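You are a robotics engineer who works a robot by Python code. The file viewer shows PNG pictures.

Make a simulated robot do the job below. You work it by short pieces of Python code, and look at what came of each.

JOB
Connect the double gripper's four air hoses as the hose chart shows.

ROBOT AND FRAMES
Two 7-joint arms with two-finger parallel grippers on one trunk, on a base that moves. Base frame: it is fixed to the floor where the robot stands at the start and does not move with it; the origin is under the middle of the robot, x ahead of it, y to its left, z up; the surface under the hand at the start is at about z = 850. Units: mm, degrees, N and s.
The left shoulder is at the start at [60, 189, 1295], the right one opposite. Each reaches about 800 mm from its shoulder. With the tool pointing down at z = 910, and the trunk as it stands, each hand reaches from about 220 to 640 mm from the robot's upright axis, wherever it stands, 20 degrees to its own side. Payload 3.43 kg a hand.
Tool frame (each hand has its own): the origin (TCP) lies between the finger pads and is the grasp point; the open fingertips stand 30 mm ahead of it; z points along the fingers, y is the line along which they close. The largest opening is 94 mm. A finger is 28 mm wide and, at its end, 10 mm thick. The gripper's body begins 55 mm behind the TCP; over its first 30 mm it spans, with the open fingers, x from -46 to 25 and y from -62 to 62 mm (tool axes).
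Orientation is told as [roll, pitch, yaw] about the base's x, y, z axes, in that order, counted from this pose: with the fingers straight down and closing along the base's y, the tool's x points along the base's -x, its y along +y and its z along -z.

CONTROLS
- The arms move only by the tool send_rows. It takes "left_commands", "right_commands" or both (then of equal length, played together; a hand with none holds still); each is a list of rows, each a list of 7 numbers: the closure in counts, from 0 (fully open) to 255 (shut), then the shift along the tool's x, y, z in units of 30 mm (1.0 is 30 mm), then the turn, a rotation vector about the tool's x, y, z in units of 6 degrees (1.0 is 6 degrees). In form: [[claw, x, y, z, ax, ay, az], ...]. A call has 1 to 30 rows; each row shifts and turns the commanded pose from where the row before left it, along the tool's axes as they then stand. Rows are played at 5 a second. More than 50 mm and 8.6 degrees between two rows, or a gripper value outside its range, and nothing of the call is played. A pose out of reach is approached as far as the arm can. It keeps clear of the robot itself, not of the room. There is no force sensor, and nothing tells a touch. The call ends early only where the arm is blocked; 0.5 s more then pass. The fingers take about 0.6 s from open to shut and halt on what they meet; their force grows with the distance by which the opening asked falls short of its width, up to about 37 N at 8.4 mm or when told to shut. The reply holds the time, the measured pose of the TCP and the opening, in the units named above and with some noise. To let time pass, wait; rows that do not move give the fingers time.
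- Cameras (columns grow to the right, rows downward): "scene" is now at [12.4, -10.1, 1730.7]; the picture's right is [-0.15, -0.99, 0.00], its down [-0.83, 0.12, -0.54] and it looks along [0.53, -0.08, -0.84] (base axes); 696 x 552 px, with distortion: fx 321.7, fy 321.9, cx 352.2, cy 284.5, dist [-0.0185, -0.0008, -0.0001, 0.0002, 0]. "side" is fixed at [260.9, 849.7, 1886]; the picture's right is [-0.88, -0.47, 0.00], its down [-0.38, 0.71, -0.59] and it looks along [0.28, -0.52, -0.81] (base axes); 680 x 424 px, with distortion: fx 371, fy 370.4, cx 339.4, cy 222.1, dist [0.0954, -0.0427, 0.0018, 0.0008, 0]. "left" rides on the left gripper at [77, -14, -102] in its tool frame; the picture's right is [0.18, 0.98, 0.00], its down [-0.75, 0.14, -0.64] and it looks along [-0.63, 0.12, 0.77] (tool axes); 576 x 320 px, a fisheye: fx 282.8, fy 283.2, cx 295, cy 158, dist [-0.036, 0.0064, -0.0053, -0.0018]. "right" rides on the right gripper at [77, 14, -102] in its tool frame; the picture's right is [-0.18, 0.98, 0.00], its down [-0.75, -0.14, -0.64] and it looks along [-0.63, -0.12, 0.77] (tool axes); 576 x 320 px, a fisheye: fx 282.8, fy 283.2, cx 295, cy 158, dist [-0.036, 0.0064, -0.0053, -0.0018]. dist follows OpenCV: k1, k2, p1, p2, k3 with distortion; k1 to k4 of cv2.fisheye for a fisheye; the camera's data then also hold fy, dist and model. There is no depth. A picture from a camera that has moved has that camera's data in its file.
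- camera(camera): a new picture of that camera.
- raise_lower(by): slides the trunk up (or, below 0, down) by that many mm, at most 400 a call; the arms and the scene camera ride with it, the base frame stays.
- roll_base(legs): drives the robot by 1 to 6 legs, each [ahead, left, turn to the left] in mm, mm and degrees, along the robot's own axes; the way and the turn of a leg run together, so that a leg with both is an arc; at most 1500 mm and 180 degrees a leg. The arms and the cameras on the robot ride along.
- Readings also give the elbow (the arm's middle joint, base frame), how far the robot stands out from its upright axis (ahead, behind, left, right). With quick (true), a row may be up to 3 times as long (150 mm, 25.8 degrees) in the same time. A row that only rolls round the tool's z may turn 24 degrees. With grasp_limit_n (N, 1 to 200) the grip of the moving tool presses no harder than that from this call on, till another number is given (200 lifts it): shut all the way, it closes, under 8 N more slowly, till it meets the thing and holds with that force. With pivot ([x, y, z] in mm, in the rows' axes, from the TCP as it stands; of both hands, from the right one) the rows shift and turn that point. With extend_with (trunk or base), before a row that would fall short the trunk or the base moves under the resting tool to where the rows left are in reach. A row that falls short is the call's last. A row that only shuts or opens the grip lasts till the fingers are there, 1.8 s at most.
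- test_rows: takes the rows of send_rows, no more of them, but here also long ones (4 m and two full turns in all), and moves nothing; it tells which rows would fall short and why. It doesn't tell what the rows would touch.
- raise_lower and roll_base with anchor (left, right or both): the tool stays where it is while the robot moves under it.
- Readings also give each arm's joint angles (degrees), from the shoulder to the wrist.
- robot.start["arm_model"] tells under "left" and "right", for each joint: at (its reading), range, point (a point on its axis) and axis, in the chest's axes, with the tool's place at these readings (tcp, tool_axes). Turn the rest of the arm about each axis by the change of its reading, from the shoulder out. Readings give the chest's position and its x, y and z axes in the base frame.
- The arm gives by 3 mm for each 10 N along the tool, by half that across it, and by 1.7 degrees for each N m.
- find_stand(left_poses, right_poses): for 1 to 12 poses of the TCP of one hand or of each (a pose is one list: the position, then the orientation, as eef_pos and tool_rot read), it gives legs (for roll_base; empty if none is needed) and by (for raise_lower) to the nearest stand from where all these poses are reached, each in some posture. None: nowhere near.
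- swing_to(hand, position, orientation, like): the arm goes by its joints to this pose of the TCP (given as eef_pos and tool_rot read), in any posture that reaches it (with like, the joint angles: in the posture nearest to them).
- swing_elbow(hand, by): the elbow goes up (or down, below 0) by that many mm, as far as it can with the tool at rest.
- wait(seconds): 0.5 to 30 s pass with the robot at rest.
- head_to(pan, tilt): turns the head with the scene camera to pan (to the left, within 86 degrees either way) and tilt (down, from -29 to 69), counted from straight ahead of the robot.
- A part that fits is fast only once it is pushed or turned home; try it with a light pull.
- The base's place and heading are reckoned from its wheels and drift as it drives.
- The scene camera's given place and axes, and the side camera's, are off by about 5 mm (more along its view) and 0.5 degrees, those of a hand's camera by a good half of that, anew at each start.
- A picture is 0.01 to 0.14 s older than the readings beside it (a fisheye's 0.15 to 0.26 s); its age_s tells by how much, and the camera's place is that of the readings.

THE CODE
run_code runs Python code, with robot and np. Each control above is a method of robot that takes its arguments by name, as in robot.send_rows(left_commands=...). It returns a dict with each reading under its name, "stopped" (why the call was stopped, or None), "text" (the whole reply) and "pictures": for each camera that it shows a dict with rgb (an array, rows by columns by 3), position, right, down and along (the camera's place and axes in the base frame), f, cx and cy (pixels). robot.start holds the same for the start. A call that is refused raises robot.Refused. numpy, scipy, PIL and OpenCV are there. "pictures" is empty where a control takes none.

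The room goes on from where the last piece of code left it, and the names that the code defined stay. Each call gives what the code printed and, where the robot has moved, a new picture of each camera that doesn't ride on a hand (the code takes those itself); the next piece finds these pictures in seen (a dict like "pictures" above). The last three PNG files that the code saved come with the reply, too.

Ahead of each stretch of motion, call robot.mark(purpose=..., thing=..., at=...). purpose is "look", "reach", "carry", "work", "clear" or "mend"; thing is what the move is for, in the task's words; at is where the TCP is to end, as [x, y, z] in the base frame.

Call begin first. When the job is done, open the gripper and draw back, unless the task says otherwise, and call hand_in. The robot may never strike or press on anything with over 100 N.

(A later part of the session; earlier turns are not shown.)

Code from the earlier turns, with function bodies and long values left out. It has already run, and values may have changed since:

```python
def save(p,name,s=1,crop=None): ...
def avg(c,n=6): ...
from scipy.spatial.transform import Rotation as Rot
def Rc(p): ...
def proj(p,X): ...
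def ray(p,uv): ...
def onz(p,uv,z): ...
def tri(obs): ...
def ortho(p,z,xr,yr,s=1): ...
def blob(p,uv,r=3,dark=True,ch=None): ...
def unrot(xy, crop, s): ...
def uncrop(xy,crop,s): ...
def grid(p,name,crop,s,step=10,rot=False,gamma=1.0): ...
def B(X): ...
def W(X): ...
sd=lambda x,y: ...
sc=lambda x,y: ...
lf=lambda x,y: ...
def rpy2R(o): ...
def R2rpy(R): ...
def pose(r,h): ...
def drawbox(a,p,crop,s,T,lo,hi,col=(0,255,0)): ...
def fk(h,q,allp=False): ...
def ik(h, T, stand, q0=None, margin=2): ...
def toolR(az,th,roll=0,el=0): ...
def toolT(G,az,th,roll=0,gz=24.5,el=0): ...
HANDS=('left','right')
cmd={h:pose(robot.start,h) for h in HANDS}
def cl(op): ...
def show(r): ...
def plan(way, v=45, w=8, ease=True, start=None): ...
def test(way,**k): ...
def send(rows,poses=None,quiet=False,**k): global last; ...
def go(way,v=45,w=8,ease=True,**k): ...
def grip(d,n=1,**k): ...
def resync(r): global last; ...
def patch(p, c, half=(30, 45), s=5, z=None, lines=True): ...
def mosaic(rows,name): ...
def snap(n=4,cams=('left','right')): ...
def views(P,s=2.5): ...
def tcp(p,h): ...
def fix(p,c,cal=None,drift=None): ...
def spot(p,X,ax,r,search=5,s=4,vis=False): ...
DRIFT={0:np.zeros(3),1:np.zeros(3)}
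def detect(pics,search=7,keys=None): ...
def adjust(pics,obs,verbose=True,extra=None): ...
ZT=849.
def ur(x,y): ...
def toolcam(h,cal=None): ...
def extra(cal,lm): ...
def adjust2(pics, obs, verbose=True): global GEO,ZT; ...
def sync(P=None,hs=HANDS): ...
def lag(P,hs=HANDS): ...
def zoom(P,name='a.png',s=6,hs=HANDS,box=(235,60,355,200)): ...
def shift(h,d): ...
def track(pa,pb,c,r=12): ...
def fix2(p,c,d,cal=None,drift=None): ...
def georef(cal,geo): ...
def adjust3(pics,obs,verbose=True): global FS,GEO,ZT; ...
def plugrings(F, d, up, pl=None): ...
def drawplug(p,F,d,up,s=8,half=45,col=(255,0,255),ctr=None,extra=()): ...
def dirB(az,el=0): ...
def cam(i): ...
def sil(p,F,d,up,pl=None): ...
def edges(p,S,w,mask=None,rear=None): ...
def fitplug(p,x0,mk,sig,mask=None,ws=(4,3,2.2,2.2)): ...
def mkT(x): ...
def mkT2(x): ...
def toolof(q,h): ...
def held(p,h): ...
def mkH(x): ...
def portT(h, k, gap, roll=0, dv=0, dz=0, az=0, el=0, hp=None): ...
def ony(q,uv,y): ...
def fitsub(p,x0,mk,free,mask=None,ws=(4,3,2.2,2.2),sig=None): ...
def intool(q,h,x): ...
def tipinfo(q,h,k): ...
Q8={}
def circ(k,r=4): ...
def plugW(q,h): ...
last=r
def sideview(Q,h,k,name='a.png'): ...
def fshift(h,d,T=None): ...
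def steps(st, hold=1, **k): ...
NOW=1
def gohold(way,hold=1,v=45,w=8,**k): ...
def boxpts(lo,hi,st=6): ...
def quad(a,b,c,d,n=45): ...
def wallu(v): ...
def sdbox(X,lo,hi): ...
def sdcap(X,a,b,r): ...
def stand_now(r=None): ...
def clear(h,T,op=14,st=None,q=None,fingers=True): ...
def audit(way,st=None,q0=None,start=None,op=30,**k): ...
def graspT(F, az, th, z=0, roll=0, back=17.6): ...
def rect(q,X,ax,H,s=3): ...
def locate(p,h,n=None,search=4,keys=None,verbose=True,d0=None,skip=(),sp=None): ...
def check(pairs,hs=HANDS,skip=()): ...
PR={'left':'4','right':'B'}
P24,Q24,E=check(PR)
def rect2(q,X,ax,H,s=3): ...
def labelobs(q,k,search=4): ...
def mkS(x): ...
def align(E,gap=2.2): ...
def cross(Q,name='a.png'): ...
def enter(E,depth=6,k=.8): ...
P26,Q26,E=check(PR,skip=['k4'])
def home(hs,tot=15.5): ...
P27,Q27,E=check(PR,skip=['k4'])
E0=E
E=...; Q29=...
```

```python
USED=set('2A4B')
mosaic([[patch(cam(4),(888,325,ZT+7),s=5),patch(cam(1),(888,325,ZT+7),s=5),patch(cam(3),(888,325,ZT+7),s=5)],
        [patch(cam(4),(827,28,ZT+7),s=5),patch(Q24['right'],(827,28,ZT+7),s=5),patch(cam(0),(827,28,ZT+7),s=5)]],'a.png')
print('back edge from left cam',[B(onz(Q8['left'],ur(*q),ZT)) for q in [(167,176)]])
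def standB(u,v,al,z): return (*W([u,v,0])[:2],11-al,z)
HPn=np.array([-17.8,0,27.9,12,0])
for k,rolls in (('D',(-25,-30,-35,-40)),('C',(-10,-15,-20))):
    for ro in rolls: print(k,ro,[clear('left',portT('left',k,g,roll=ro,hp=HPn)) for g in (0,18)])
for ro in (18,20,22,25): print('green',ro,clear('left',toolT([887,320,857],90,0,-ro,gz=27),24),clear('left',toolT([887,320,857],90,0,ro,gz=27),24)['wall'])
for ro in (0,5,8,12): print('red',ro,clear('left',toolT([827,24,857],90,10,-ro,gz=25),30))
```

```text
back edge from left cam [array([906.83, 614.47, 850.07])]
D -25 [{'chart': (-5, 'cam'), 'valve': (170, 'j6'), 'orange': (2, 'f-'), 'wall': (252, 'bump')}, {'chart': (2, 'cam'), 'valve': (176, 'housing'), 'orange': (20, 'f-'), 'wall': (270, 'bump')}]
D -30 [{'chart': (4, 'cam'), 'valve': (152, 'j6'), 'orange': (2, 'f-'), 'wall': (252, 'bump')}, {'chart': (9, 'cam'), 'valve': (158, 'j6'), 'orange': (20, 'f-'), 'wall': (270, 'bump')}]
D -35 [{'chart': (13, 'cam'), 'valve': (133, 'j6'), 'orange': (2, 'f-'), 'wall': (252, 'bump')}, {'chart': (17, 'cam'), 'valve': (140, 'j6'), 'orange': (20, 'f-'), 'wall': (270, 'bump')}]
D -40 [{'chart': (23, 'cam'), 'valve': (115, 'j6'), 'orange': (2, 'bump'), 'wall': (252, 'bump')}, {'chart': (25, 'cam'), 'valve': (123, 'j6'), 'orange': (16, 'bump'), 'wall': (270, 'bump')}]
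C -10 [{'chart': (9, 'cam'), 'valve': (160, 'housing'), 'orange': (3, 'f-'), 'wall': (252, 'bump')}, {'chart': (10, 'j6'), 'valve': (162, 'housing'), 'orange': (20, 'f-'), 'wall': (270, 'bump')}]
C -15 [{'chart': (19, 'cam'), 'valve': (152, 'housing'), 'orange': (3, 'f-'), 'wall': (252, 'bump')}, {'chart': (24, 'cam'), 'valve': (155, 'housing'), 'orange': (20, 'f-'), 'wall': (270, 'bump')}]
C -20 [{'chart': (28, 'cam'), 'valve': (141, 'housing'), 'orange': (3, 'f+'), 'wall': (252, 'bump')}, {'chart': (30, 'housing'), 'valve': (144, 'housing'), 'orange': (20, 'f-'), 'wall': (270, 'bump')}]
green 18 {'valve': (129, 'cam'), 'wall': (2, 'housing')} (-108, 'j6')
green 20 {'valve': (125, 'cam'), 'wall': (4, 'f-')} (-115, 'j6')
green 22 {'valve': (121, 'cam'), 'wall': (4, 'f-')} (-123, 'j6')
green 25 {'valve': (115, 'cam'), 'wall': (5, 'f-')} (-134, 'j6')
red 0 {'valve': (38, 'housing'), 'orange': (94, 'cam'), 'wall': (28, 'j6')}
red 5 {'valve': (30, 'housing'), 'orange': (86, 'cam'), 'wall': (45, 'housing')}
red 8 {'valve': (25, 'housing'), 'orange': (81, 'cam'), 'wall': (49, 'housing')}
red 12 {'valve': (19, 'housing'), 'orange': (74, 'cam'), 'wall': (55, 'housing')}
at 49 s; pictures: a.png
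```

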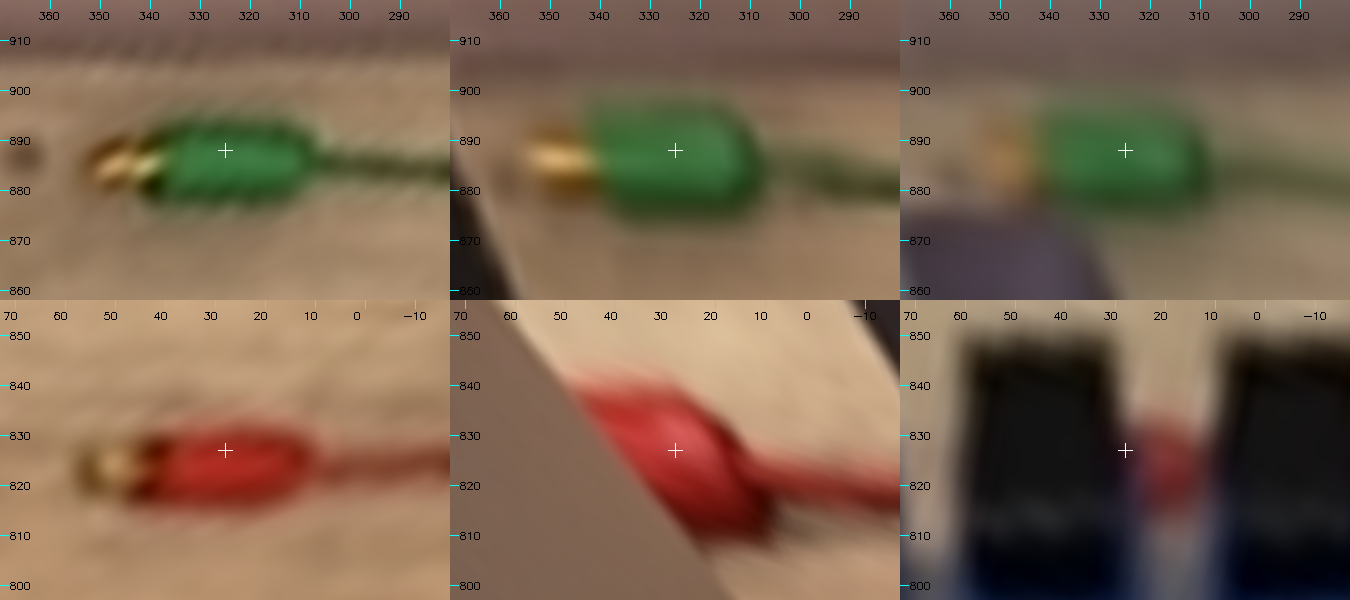

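```python
def wallu(v): return 912-0.0114*(v-325)
HPn=np.array([-17.8,0,28,13,0])
KEY=[('green pre',toolT([865,322,900],90,0,-25,gz=27)),('green',toolT([885.5,323,857],90,0,-25,gz=27)),('regrasp',graspT((790,390),90,13)),('round',toolT([620,480,980],20,10)),
 ('front',toolT([520,150,980],-10,10)),('D pre',portT('left','D',18,roll=-36,hp=HPn)),('D',portT('left','D',-9,roll=-36,hp=HPn)),
 ('tail a',graspT((560,300),80,10)),('tail b',graspT((500,380),100,10)),('3',portT('left','3',18,hp=HPn)),('red pre',graspT((823.5,41),90,11,z=150,roll=-5)),('red',graspT((823.5,41),90,11,roll=-5)),('C',portT('left','C',-9,roll=-20,hp=HPn)),('1',portT('left','1',18,hp=HPn))]
for sb in [(97,115,65,1200),(105,100,72,1200),(105,90,72,1170)]:
    st=standB(*sb);print(sb);q=np.array([60,60,10,70,0,30,60.])
    for n,T in KEY:
        q,e=ik('left',T,st,np.r_[q[0],60,15,70,0,30,q[6]]);c=clear('left',T,14,st,q);print('  ',n,q.round(),round(e,1),{k:v for k,v in c.items() if v[0]<30})
```

```text
(97, 115, 65, 1200)
   green pre [86. 59. 17. 61. 25. 21. 48.] 0.0 {}
   green [85. 72. 11. 53. 22. 22. 51.] 0.0 {'wall': (10, 'f-')}
   regrasp [ 85.  70.  10.  55. -18.  42.  84.] 0.0 {}
   round [113.  34.  20.  87.   9.  30. -36.] 0.0 {}
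   front [ 70. -14.  52. 127.  25.   6. -39.] 0.0 {}
   D pre [ 17.  27.  78.  35.  75.  12. -18.] 0.0 {'chart': (18, 'cam'), 'orange': (20, 'f-')}
   D [ 19.  32.  73.  34.  68.  15. -12.] 0.0 {'chart': (15, 'cam'), 'orange': (-5, 'f+')}
   tail a [ 87.  39.  27. 117.  44. -12.  15.] 0.0 {}
   tail b [105.   2.  86.  73. -33.  16.  92.] 0.0 {}
   3 [ 44.   8.  64.  91. -48.   7.  69.] 0.0 {'valve': (21, 'f-')}
   red pre [ 48.  61. -12.  76. -15.  53. 117.] 11.4 {}
   red [ 47.  73.   7.  53. -17.  47. 119.] 0.0 {'valve': (27, 'housing')}
   C [18. 37. 46. 62. 17. 12. 34.] 0.0 {'chart': (27, 'cam'), 'orange': (-4, 'f+')}
   1 [ 61.  28.  31. 119.   6. -11.  -1.] 0.0 {'valve': (21, 'bump')}
(105, 100, 72, 1200)
   green pre [97. 61. 17. 59. 27. 24. 42.] 0.0 {}
   green [96. 74. 10. 51. 24. 25. 45.] 0.0 {'wall': (10, 'f-')}
   regrasp [ 96.  72.   8.  53. -18.  43.  79.] 0.0 {}
   round [124.  39.  18.  81.   9.  34. -40.] 0.0 {}
   front [ 89. -16.  54. 127.  34.   8. -61.] 0.0 {}
   D pre [ 27.  17.  87.  39.  88.  14. -34.] 0.0 {'chart': (18, 'cam'), 'orange': (20, 'f-')}
   D [ 29.  22.  84.  36.  78.  16. -25.] 0.0 {'chart': (15, 'cam'), 'orange': (-5, 'f+')}
   tail a [102.  38.  29. 115.  44. -11.   7.] 0.0 {}
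   tail b [119.   8.  81.  72. -31.  16.  83.] 0.0 {}
   3 [ 58.  35.  20. 126.  15. -13.   0.] 0.0 {'valve': (21, 'f-')}
   red pre [ 58.  55.  -3.  74. -15.  53. 113.] 0.0 {}
   red [ 58.  68.  11.  60. -18.  41. 118.] 0.0 {'valve': (27, 'housing')}
   C [ 28.  54.   3. 103. -57.  -5. 105.] 0.0 {'chart': (27, 'cam'), 'orange': (-4, 'f+')}
   1 [ 76.   4.  66.  98. -52.  -1.  49.] 0.0 {'valve': (21, 'bump')}
(105, 90, 72, 1170)
   green pre [98. 58. 14. 61. 25. 26. 43.] 0.0 {}
   green [97. 70.  9. 53. 23. 27. 46.] 0.0 {'wall': (10, 'f-')}
   regrasp [ 97.  69.   8.  54. -17.  45.  76.] 0.0 {}
   round [125.  38.  14.  80.   9.  39. -39.] 0.0 {}
   front [ 92. -12.  40. 134.  26.  11. -55.] 0.0 {}
   D pre [ 28.  11.  85.  48.  86.  14. -32.] 0.0 {'chart': (18, 'cam'), 'orange': (20, 'f-')}
   D [ 30.  16.  81.  45.  78.  16. -26.] 0.0 {'chart': (15, 'cam'), 'orange': (-5, 'f+')}
   tail a [103.  40.  16. 124.  52. -10.  -3.] 0.0 {}
   tail b [120.   7.  72.  80. -29.  17.  79.] 0.0 {}
   3 [ 60.   2.  59. 102. -42.   4.  54.] 0.0 {'valve': (21, 'f-')}
   red pre [ 59.  55. -12.  81. -15.  53. 112.] 7.0 {}
   red [ 59.  63.  11.  63. -18.  42. 116.] 0.0 {'valve': (27, 'housing')}
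   C [ 29.  52.  -4. 110. -75.  -5. 122.] 0.0 {'chart': (27, 'cam'), 'orange': (-4, 'f+')}
   1 [ 79.   7.  52. 109. -62.  -1.  57.] 0.0 {'valve': (21, 'bump')}
at 49 s; pictures: none, as the robot has not moved
```

```python
st0={h:toolof(Q29[h],h) for h in HANDS}
up=lambda T,d:(T[0]+W(d),T[1])
way={'left':[(up(st0['left'],[-14,0,28]),36),(toolT([580,40,985],10,8),36),(toolT([600,200,1000],40,5,-4),32),(toolT([640,330,1000],65,2,-10),28)],
     'right':[(up(st0['right'],[-14,2,28]),32),(toolT([560,-190,975],0,7),36),(toolT([480,-185,1020],0,3),40),(toolT([420,-190,1050],0,0),40)]}
e,qs=audit(way,start=st0);test(way)
q=qs['left']
for f in np.linspace(0,1,6):
    st=standB(67+30*f,8+107*f,65*f,1200);q,er=ik('left',e['left'],st,q);print(q.round(),round(er,1))
```

```text
left 12 rows {'chart': (211, 'j6', 0), 'valve': (12, 'f-', 0), 'orange': (83, 'housing', 0), 'wall': (227, 'housing', 11)} ik err 0.0 j6 [35. 42.] q end [17. 44. 15. 71.  8. 42. 43.]
right 12 rows {'chart': (20, 'housing', 1), 'valve': (135, 'housing', 0), 'orange': (11, 'f-', 0), 'wall': (255, 'bump', 0)} ik err 0.0 j6 [25. 32.] q end [  2.   9.  14. 124.  -0.  32.  -2.]
12 rows; every row is in reach
[17. 44. 14. 71.  8. 43. 43.] 0.0
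[31. 34. 19. 83.  9. 35. 40.] 0.0
[47. 27. 23. 91. 11. 30. 35.] 0.0
[63. 22. 26. 97. 13. 28. 29.] 0.0
[ 80.  20.  27. 100.  15.  26.  23.] 0.0
[ 98.  19.  28. 101.  16.  27.  18.] 0.0
at 49 s; pictures: scene, side
```

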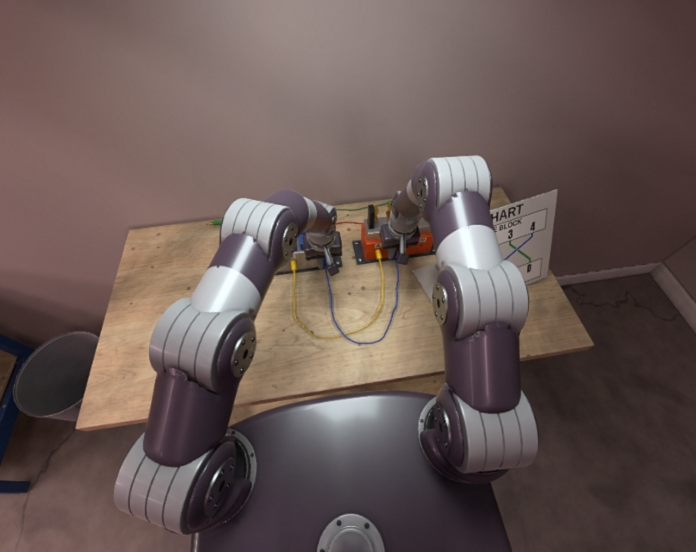

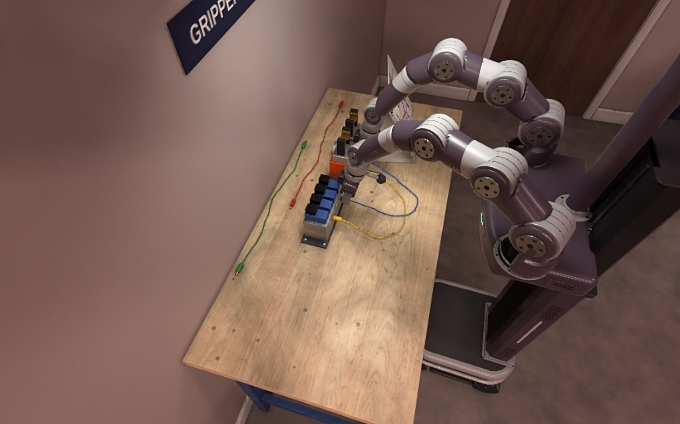

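```python
robot.mark(purpose='clear',thing='blue plugs',at=list(way['right'][-1][0][0]))
r=steps({h:[(fshift(h,[2,0,0]),None),(fshift(h,[2,0,0]),31)] for h in HANDS},hold=1,quiet=True)
for h in HANDS: cmd[h]=st0[h]
r=go(way)
P30=snap();views(P30)
Q30={h:locate(P30[h],h)[0] for h in HANDS}
Sc=avg('scene',3);grid(Sc,'a.png',(250,190,480,370),6,20)
```

```text
t 53.3 stopped: None base [64.3, 21.1, 10.9] chest z 1203.4
  left B [ 636.38  331.16 1025.5 ] rot [-9.7, -1.8, 76.2] open 28.6 err [0.59 0.14 1.39] [-0.03  0.35 -0.14] q [17.1, 43.0, 15.7, 70.5, 7.4, 42.4, 42.9]
  right B [ 417.58 -189.66 1076.7 ] rot [-0.1, -0.1, 11.1] open 39.8 err [-2.42  0.34  2.2 ] [-0.1 -0.1  0.1] q [1.3, 7.5, 16.1, 124.4, -0.3, 31.8, -1.2]
left dpose [-0.48 -0.56 -1.67] [-0.05  0.01  0.03] +- [0.41 0.39 0.51] k6:0.1 k14:0.3
right dpose [-0.25 -0.43 -0.8 ] [-0.01  0.02 -0.03] +- [0.39 0.33 0.42] k2:0.1 k3:0.3 k10:0.1 k11:0.1 k13:0.1 k16:0.2 L1:0.1 1:0.1 L2:0.1 3:0.0 C:0.2
at 53 s; pictures: scene, side, left.png, right.png, a.png
```

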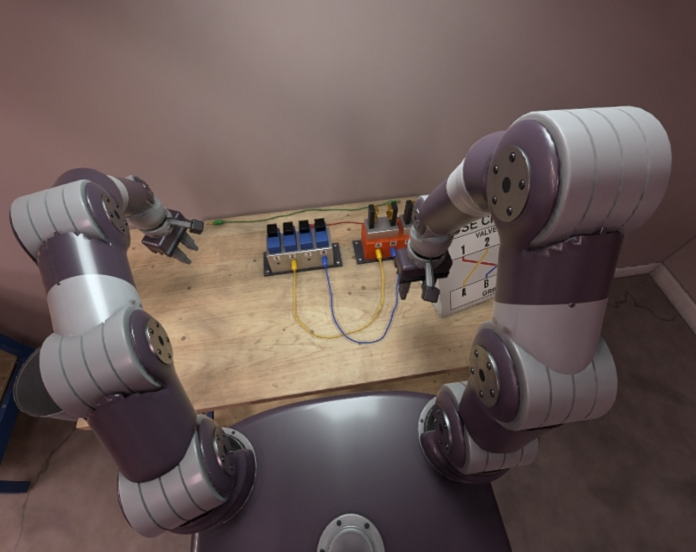

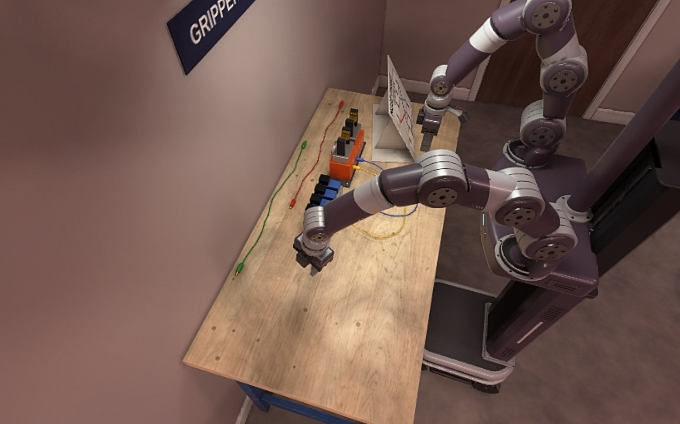

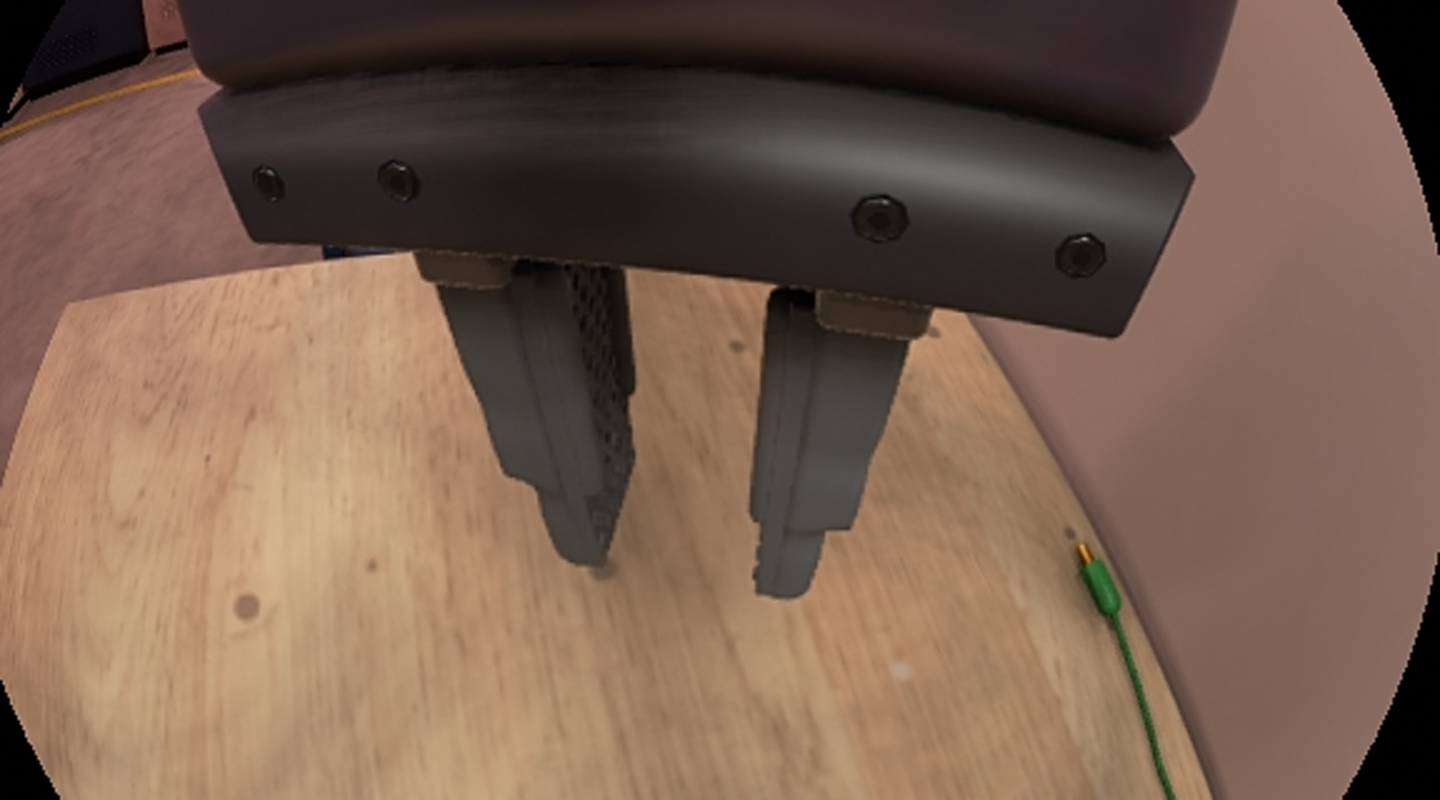

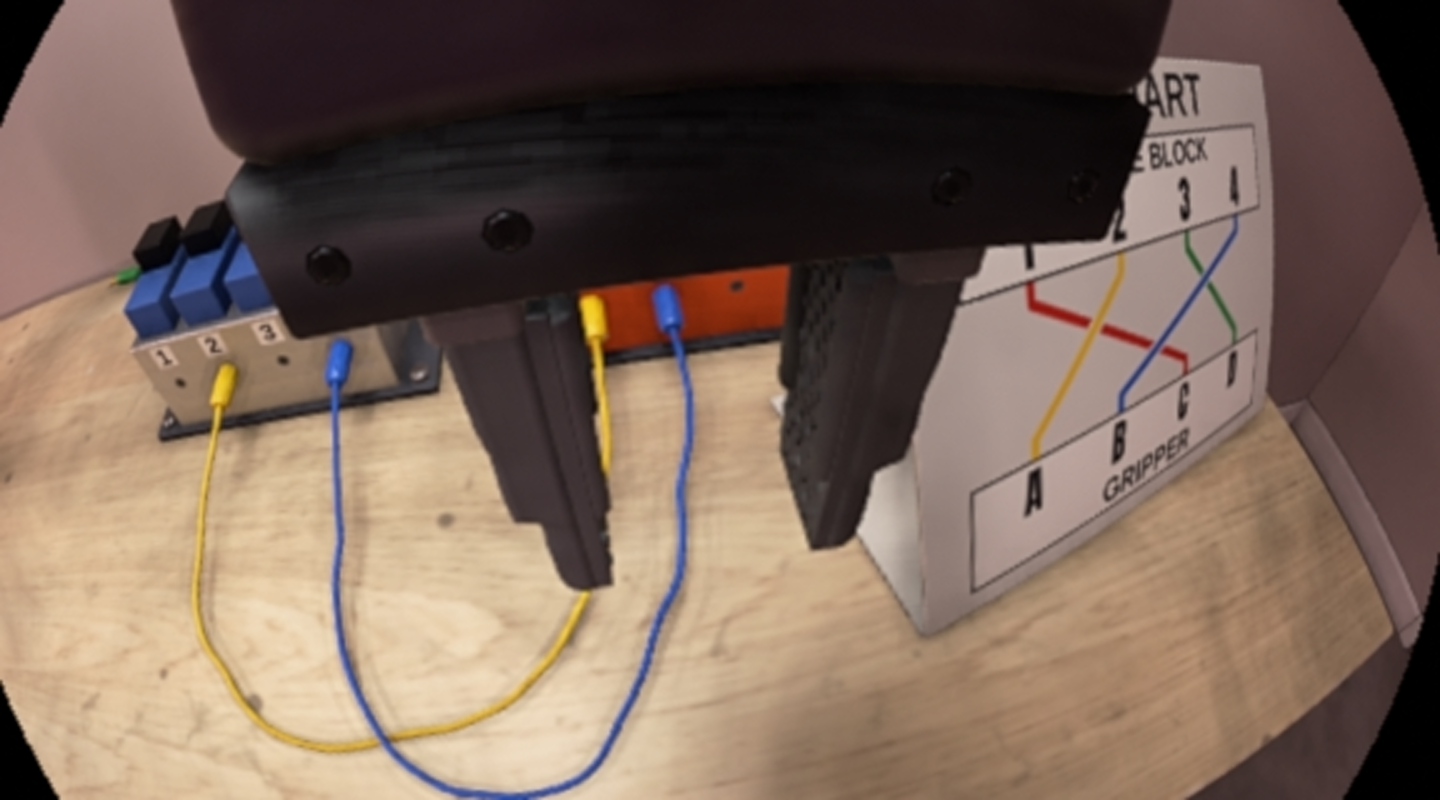

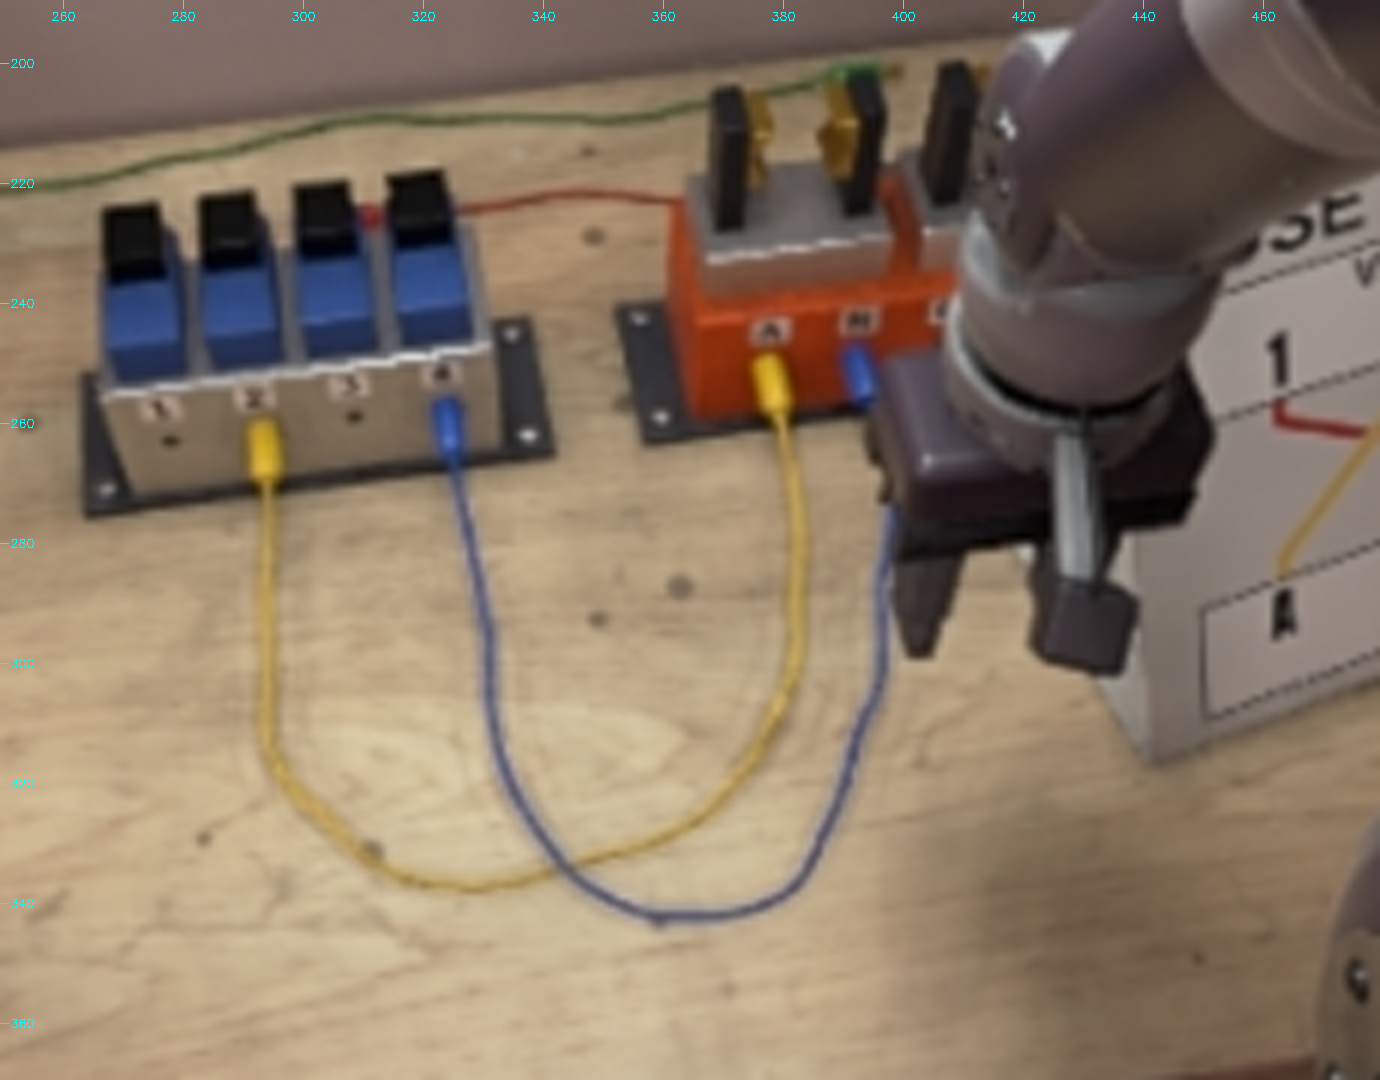

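```python
def legto(u,v,al,r=None):
    x,y,hd=(r or last)['robot x, y, heading']
    dr=DRIFT[NOW];D=Rot.from_euler('z',dr[2],degrees=True).as_matrix();p=D@np.array([x,y,0])+np.r_[dr[:2],0];hd=hd+dr[2]
    d=Rot.from_euler('z',-hd,degrees=True).as_matrix()@(W([u,v,0])-p);psi=11-al-hd
    if abs(psi)<1: psi=0
    w=Rot.from_euler('z',-psi/2,degrees=True).as_matrix()@d/np.sinc(psi/360)
    return [round(float(w[0]),1),round(float(w[1]),1),round(float(psi),1)]
leg=legto(95,112,66);print(leg)
robot.mark(purpose='reach',thing='green hose plug',at=list(toolT([885.5,323,857],90,0,-25,gz=27)[0]))
r=robot.roll_base(legs=[leg],anchor='left');print(r['text']);resync(r);print(B([*r['robot x, y, heading'][:2],0]))
P31=snap();views(P31)
```

```text
[-35.0, 107.8, -65.9]
time_s: 59.6
left_eef_pos: [558.6, 450.9, 1025.0]
left_tool_rot: [-9.9, -2.1, 76.8]
left_opening: 28.6
left_joint angles: [40.7, 30.8, 22.4, 84.9, 9.8, 33.5, 38.1]
left_elbow: [341.3, 346.0, 1406.4]
right_eef_pos: [364.1, -199.4, 1075.4]
right_tool_rot: [-0.1, -0.2, -9.9]
right_opening: 39.8
right_joint angles: [1.3, 7.6, 16.1, 124.3, -0.3, 31.8, -1.3]
right_elbow: [194.6, -164.7, 1492.1]
trunk travel left (down, up): [-775.0, 215.0]
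robot x, y, heading: [54.4, 53.1, -10.0]
stands out: [467.0, 262.0, 528.0, 264.0]
chest position: [54.3, 55.8, 1202.5]
chest axes: [[0.9845, -0.1754, -0.0013], [0.1754, 0.9845, -0.0008], [0.0014, 0.0006, 1.0]]
head pan, tilt: [-8.5, 57.4]
stopped in leg 1: the robot was blocked (the scanner: something stands in the base's way); the commanded pose is now the measured one
t 59.6 stopped: stopped in leg 1: the robot was blocked (the scanner: something stands in the base's way); the commanded pose is now the measured one base [54.4, 53.1, -10.0] chest z 1202.5
  left B [ 634.37  336.03 1025.  ] rot [-9.9, -2.1, 76.8] open 28.6 err [0. 0. 0.] [0. 0. 0.] q [40.7, 30.8, 22.4, 84.9, 9.8, 33.5, 38.1]
  right B [ 319.36 -265.21 1075.4 ] rot [-0.1, -0.2, -9.9] open 39.8 err [0. 0. 0.] [0. 0. 0.] q [1.3, 7.6, 16.1, 124.3, -0.3, 31.8, -1.3]
[63.53 41.74  0.  ]
at 60 s; pictures: scene, side, left.png, right.png
```

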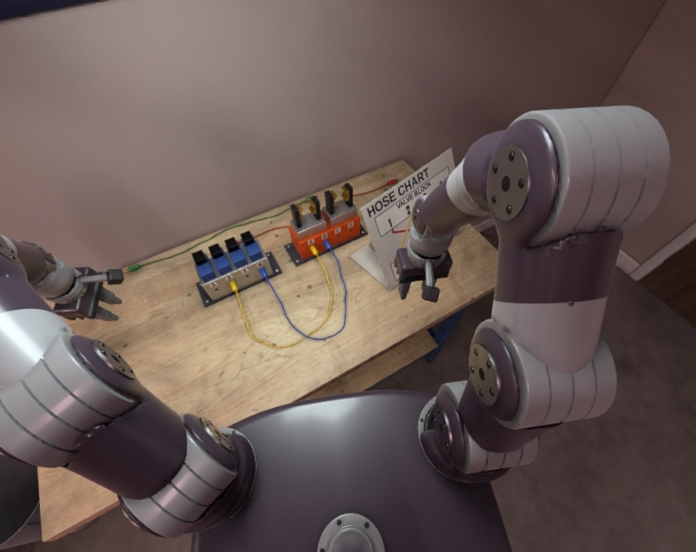

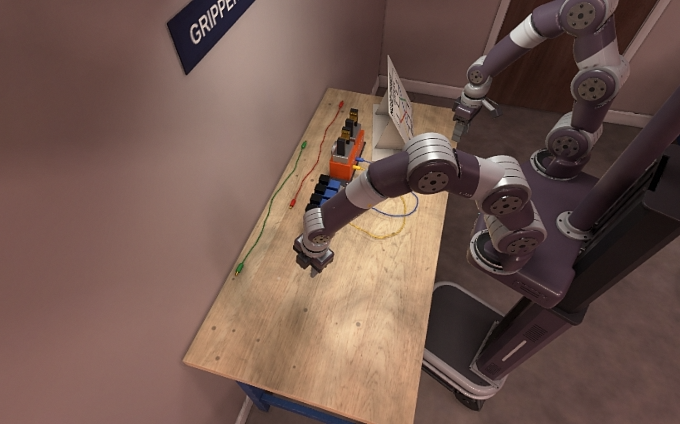

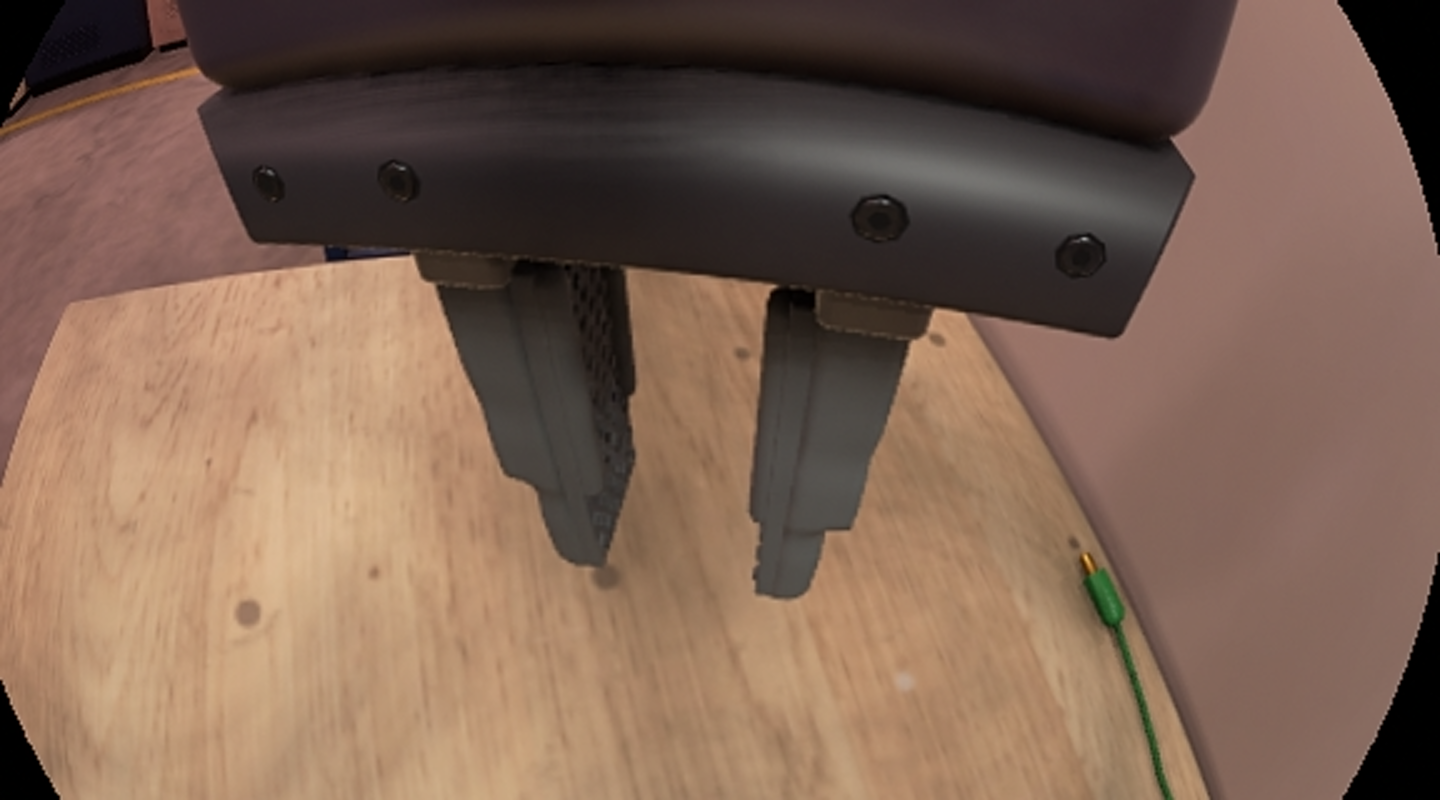

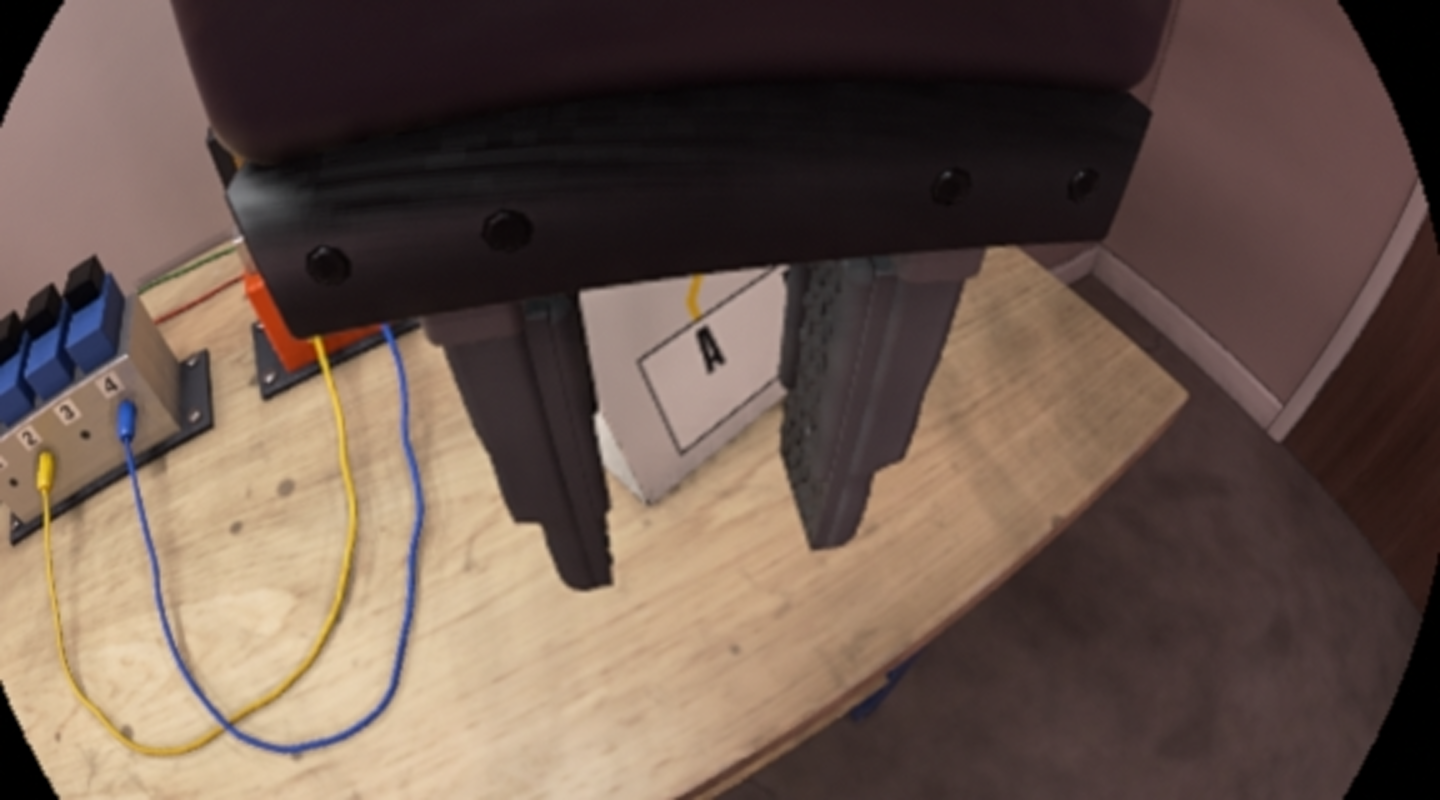

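```python
def simlegs(tg,r=None):
    r=dict(r or last);legs=[];worst=[]
    for u,v,al in tg:
        leg=legto(u,v,al,r);legs.append(leg);x,y,hd=r['robot x, y, heading'];ws=[]
        for f in np.linspace(0,1,11):
            psi=leg[2]*f;d=Rot.from_euler('z',hd+psi/2,degrees=True).as_matrix()@np.array([leg[0],leg[1],0])*f*np.sinc(psi/360);p=B([x+d[0],y+d[1],0]);a=np.radians(11.65-hd-psi)
            ws.append((round(p[0]+230*abs(np.cos(a))+200*abs(np.sin(a))),round(p[0]+125*abs(np.cos(a))+93*abs(np.sin(a))+100)))
        print(leg,ws);r['robot x, y, heading']=[x+d[0],y+d[1],hd+leg[2]]
    return legs
legs=simlegs([(5,95,40),(22,200,88),(108,200,88)])
for sb in [(108,200,88,1200)]:
    st=standB(*sb);print(sb);q=np.array([110,60,10,70,0,30,30.])
    for n,T in [('anchor',cmd['left'])]+KEY[:3]+KEY[10:12]:
        q,e=ik('left',T,st,np.r_[q[0],60,15,70,0,30,q[6]]);c=clear('left',T,14,st,q);print('  ',n,q.round(),round(e,1),{k:v for k,v in c.items() if v[0]<30})
```

```text
[-77.8, 16.3, -19.0] [(351, 314), (348, 309), (344, 303), (340, 298), (336, 293), (332, 287), (328, 282), (324, 276), (319, 271), (315, 266), (310, 260)]
[-89.5, 63.1, -48.0] [(310, 260), (307, 257), (302, 253), (296, 249), (290, 244), (282, 240), (273, 236), (263, 231), (252, 227), (240, 222), (227, 218)]
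[3.0, 85.9, 0.0] [(227, 218), (236, 227), (245, 235), (253, 244), (262, 252), (270, 261), (279, 270), (288, 278), (296, 287), (305, 295), (313, 304)]
(108, 200, 88, 1200)
   anchor [121.  21.  22. 106.  17.  25.  17.] 0.0 {}
   green pre [108.  59.  14.  67.  27.  19.  45.] 0.0 {}
   green [108.  70.  13.  55.  24.  21.  49.] 0.0 {'wall': (10, 'f-')}
   regrasp [107.  68.  11.  57. -19.  41.  85.] 0.0 {}
   red pre [ 70.  61. -12.  76. -15.  53. 117.] 10.0 {}
   red [ 70.  72.   7.  54. -17.  46. 121.] 0.0 {'valve': (27, 'housing')}
at 60 s; pictures: none, as the robot has not moved
```

```python
legs=simlegs([(15,95,42),(50,198,88),(112,198,88)])
r=robot.roll_base(legs=legs,anchor='left');resync(r);print(B([*r['robot x, y, heading'][:2],0]),r['stands out'])
P32=snap();views(P32)
```

```text
[-69.6, 20.2, -21.0] [(351, 314), (349, 310), (347, 305), (344, 301), (341, 297), (338, 292), (335, 288), (331, 283), (328, 279), (324, 274), (320, 270)]
[-80.7, 77.3, -46.0] [(320, 270), (318, 268), (315, 266), (310, 263), (305, 261), (299, 258), (292, 256), (284, 253), (275, 251), (266, 248), (255, 246)]
[2.2, 62.0, 0.0] [(255, 246), (262, 252), (268, 258), (274, 265), (280, 271), (286, 277), (293, 283), (299, 289), (305, 296), (311, 302), (317, 308)]
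t 71.4 stopped: None base [71.4, 213.5, -77.1] chest z 1202.2
  left B [ 631.84  332.45 1026.2 ] rot [-10.1, -2.2, 76.7] open 28.6 err [0. 0. 0.] [0. 0. 0.] q [121.5, 15.6, 31.1, 101.4, 17.3, 25.6, 16.7]
  right B [ -73.69 -158.45 1075.6 ] rot [-0.2, -0.3, -76.7] open 39.8 err [0. 0. 0.] [0. 0. 0.] q [1.3, 7.6, 16.1, 124.2, -0.3, 31.8, -1.3]
[110.83 195.95   0.  ] [396.0, 260.0, 571.0, 255.0]
at 71 s; pictures: scene, side, left.png, right.png
```

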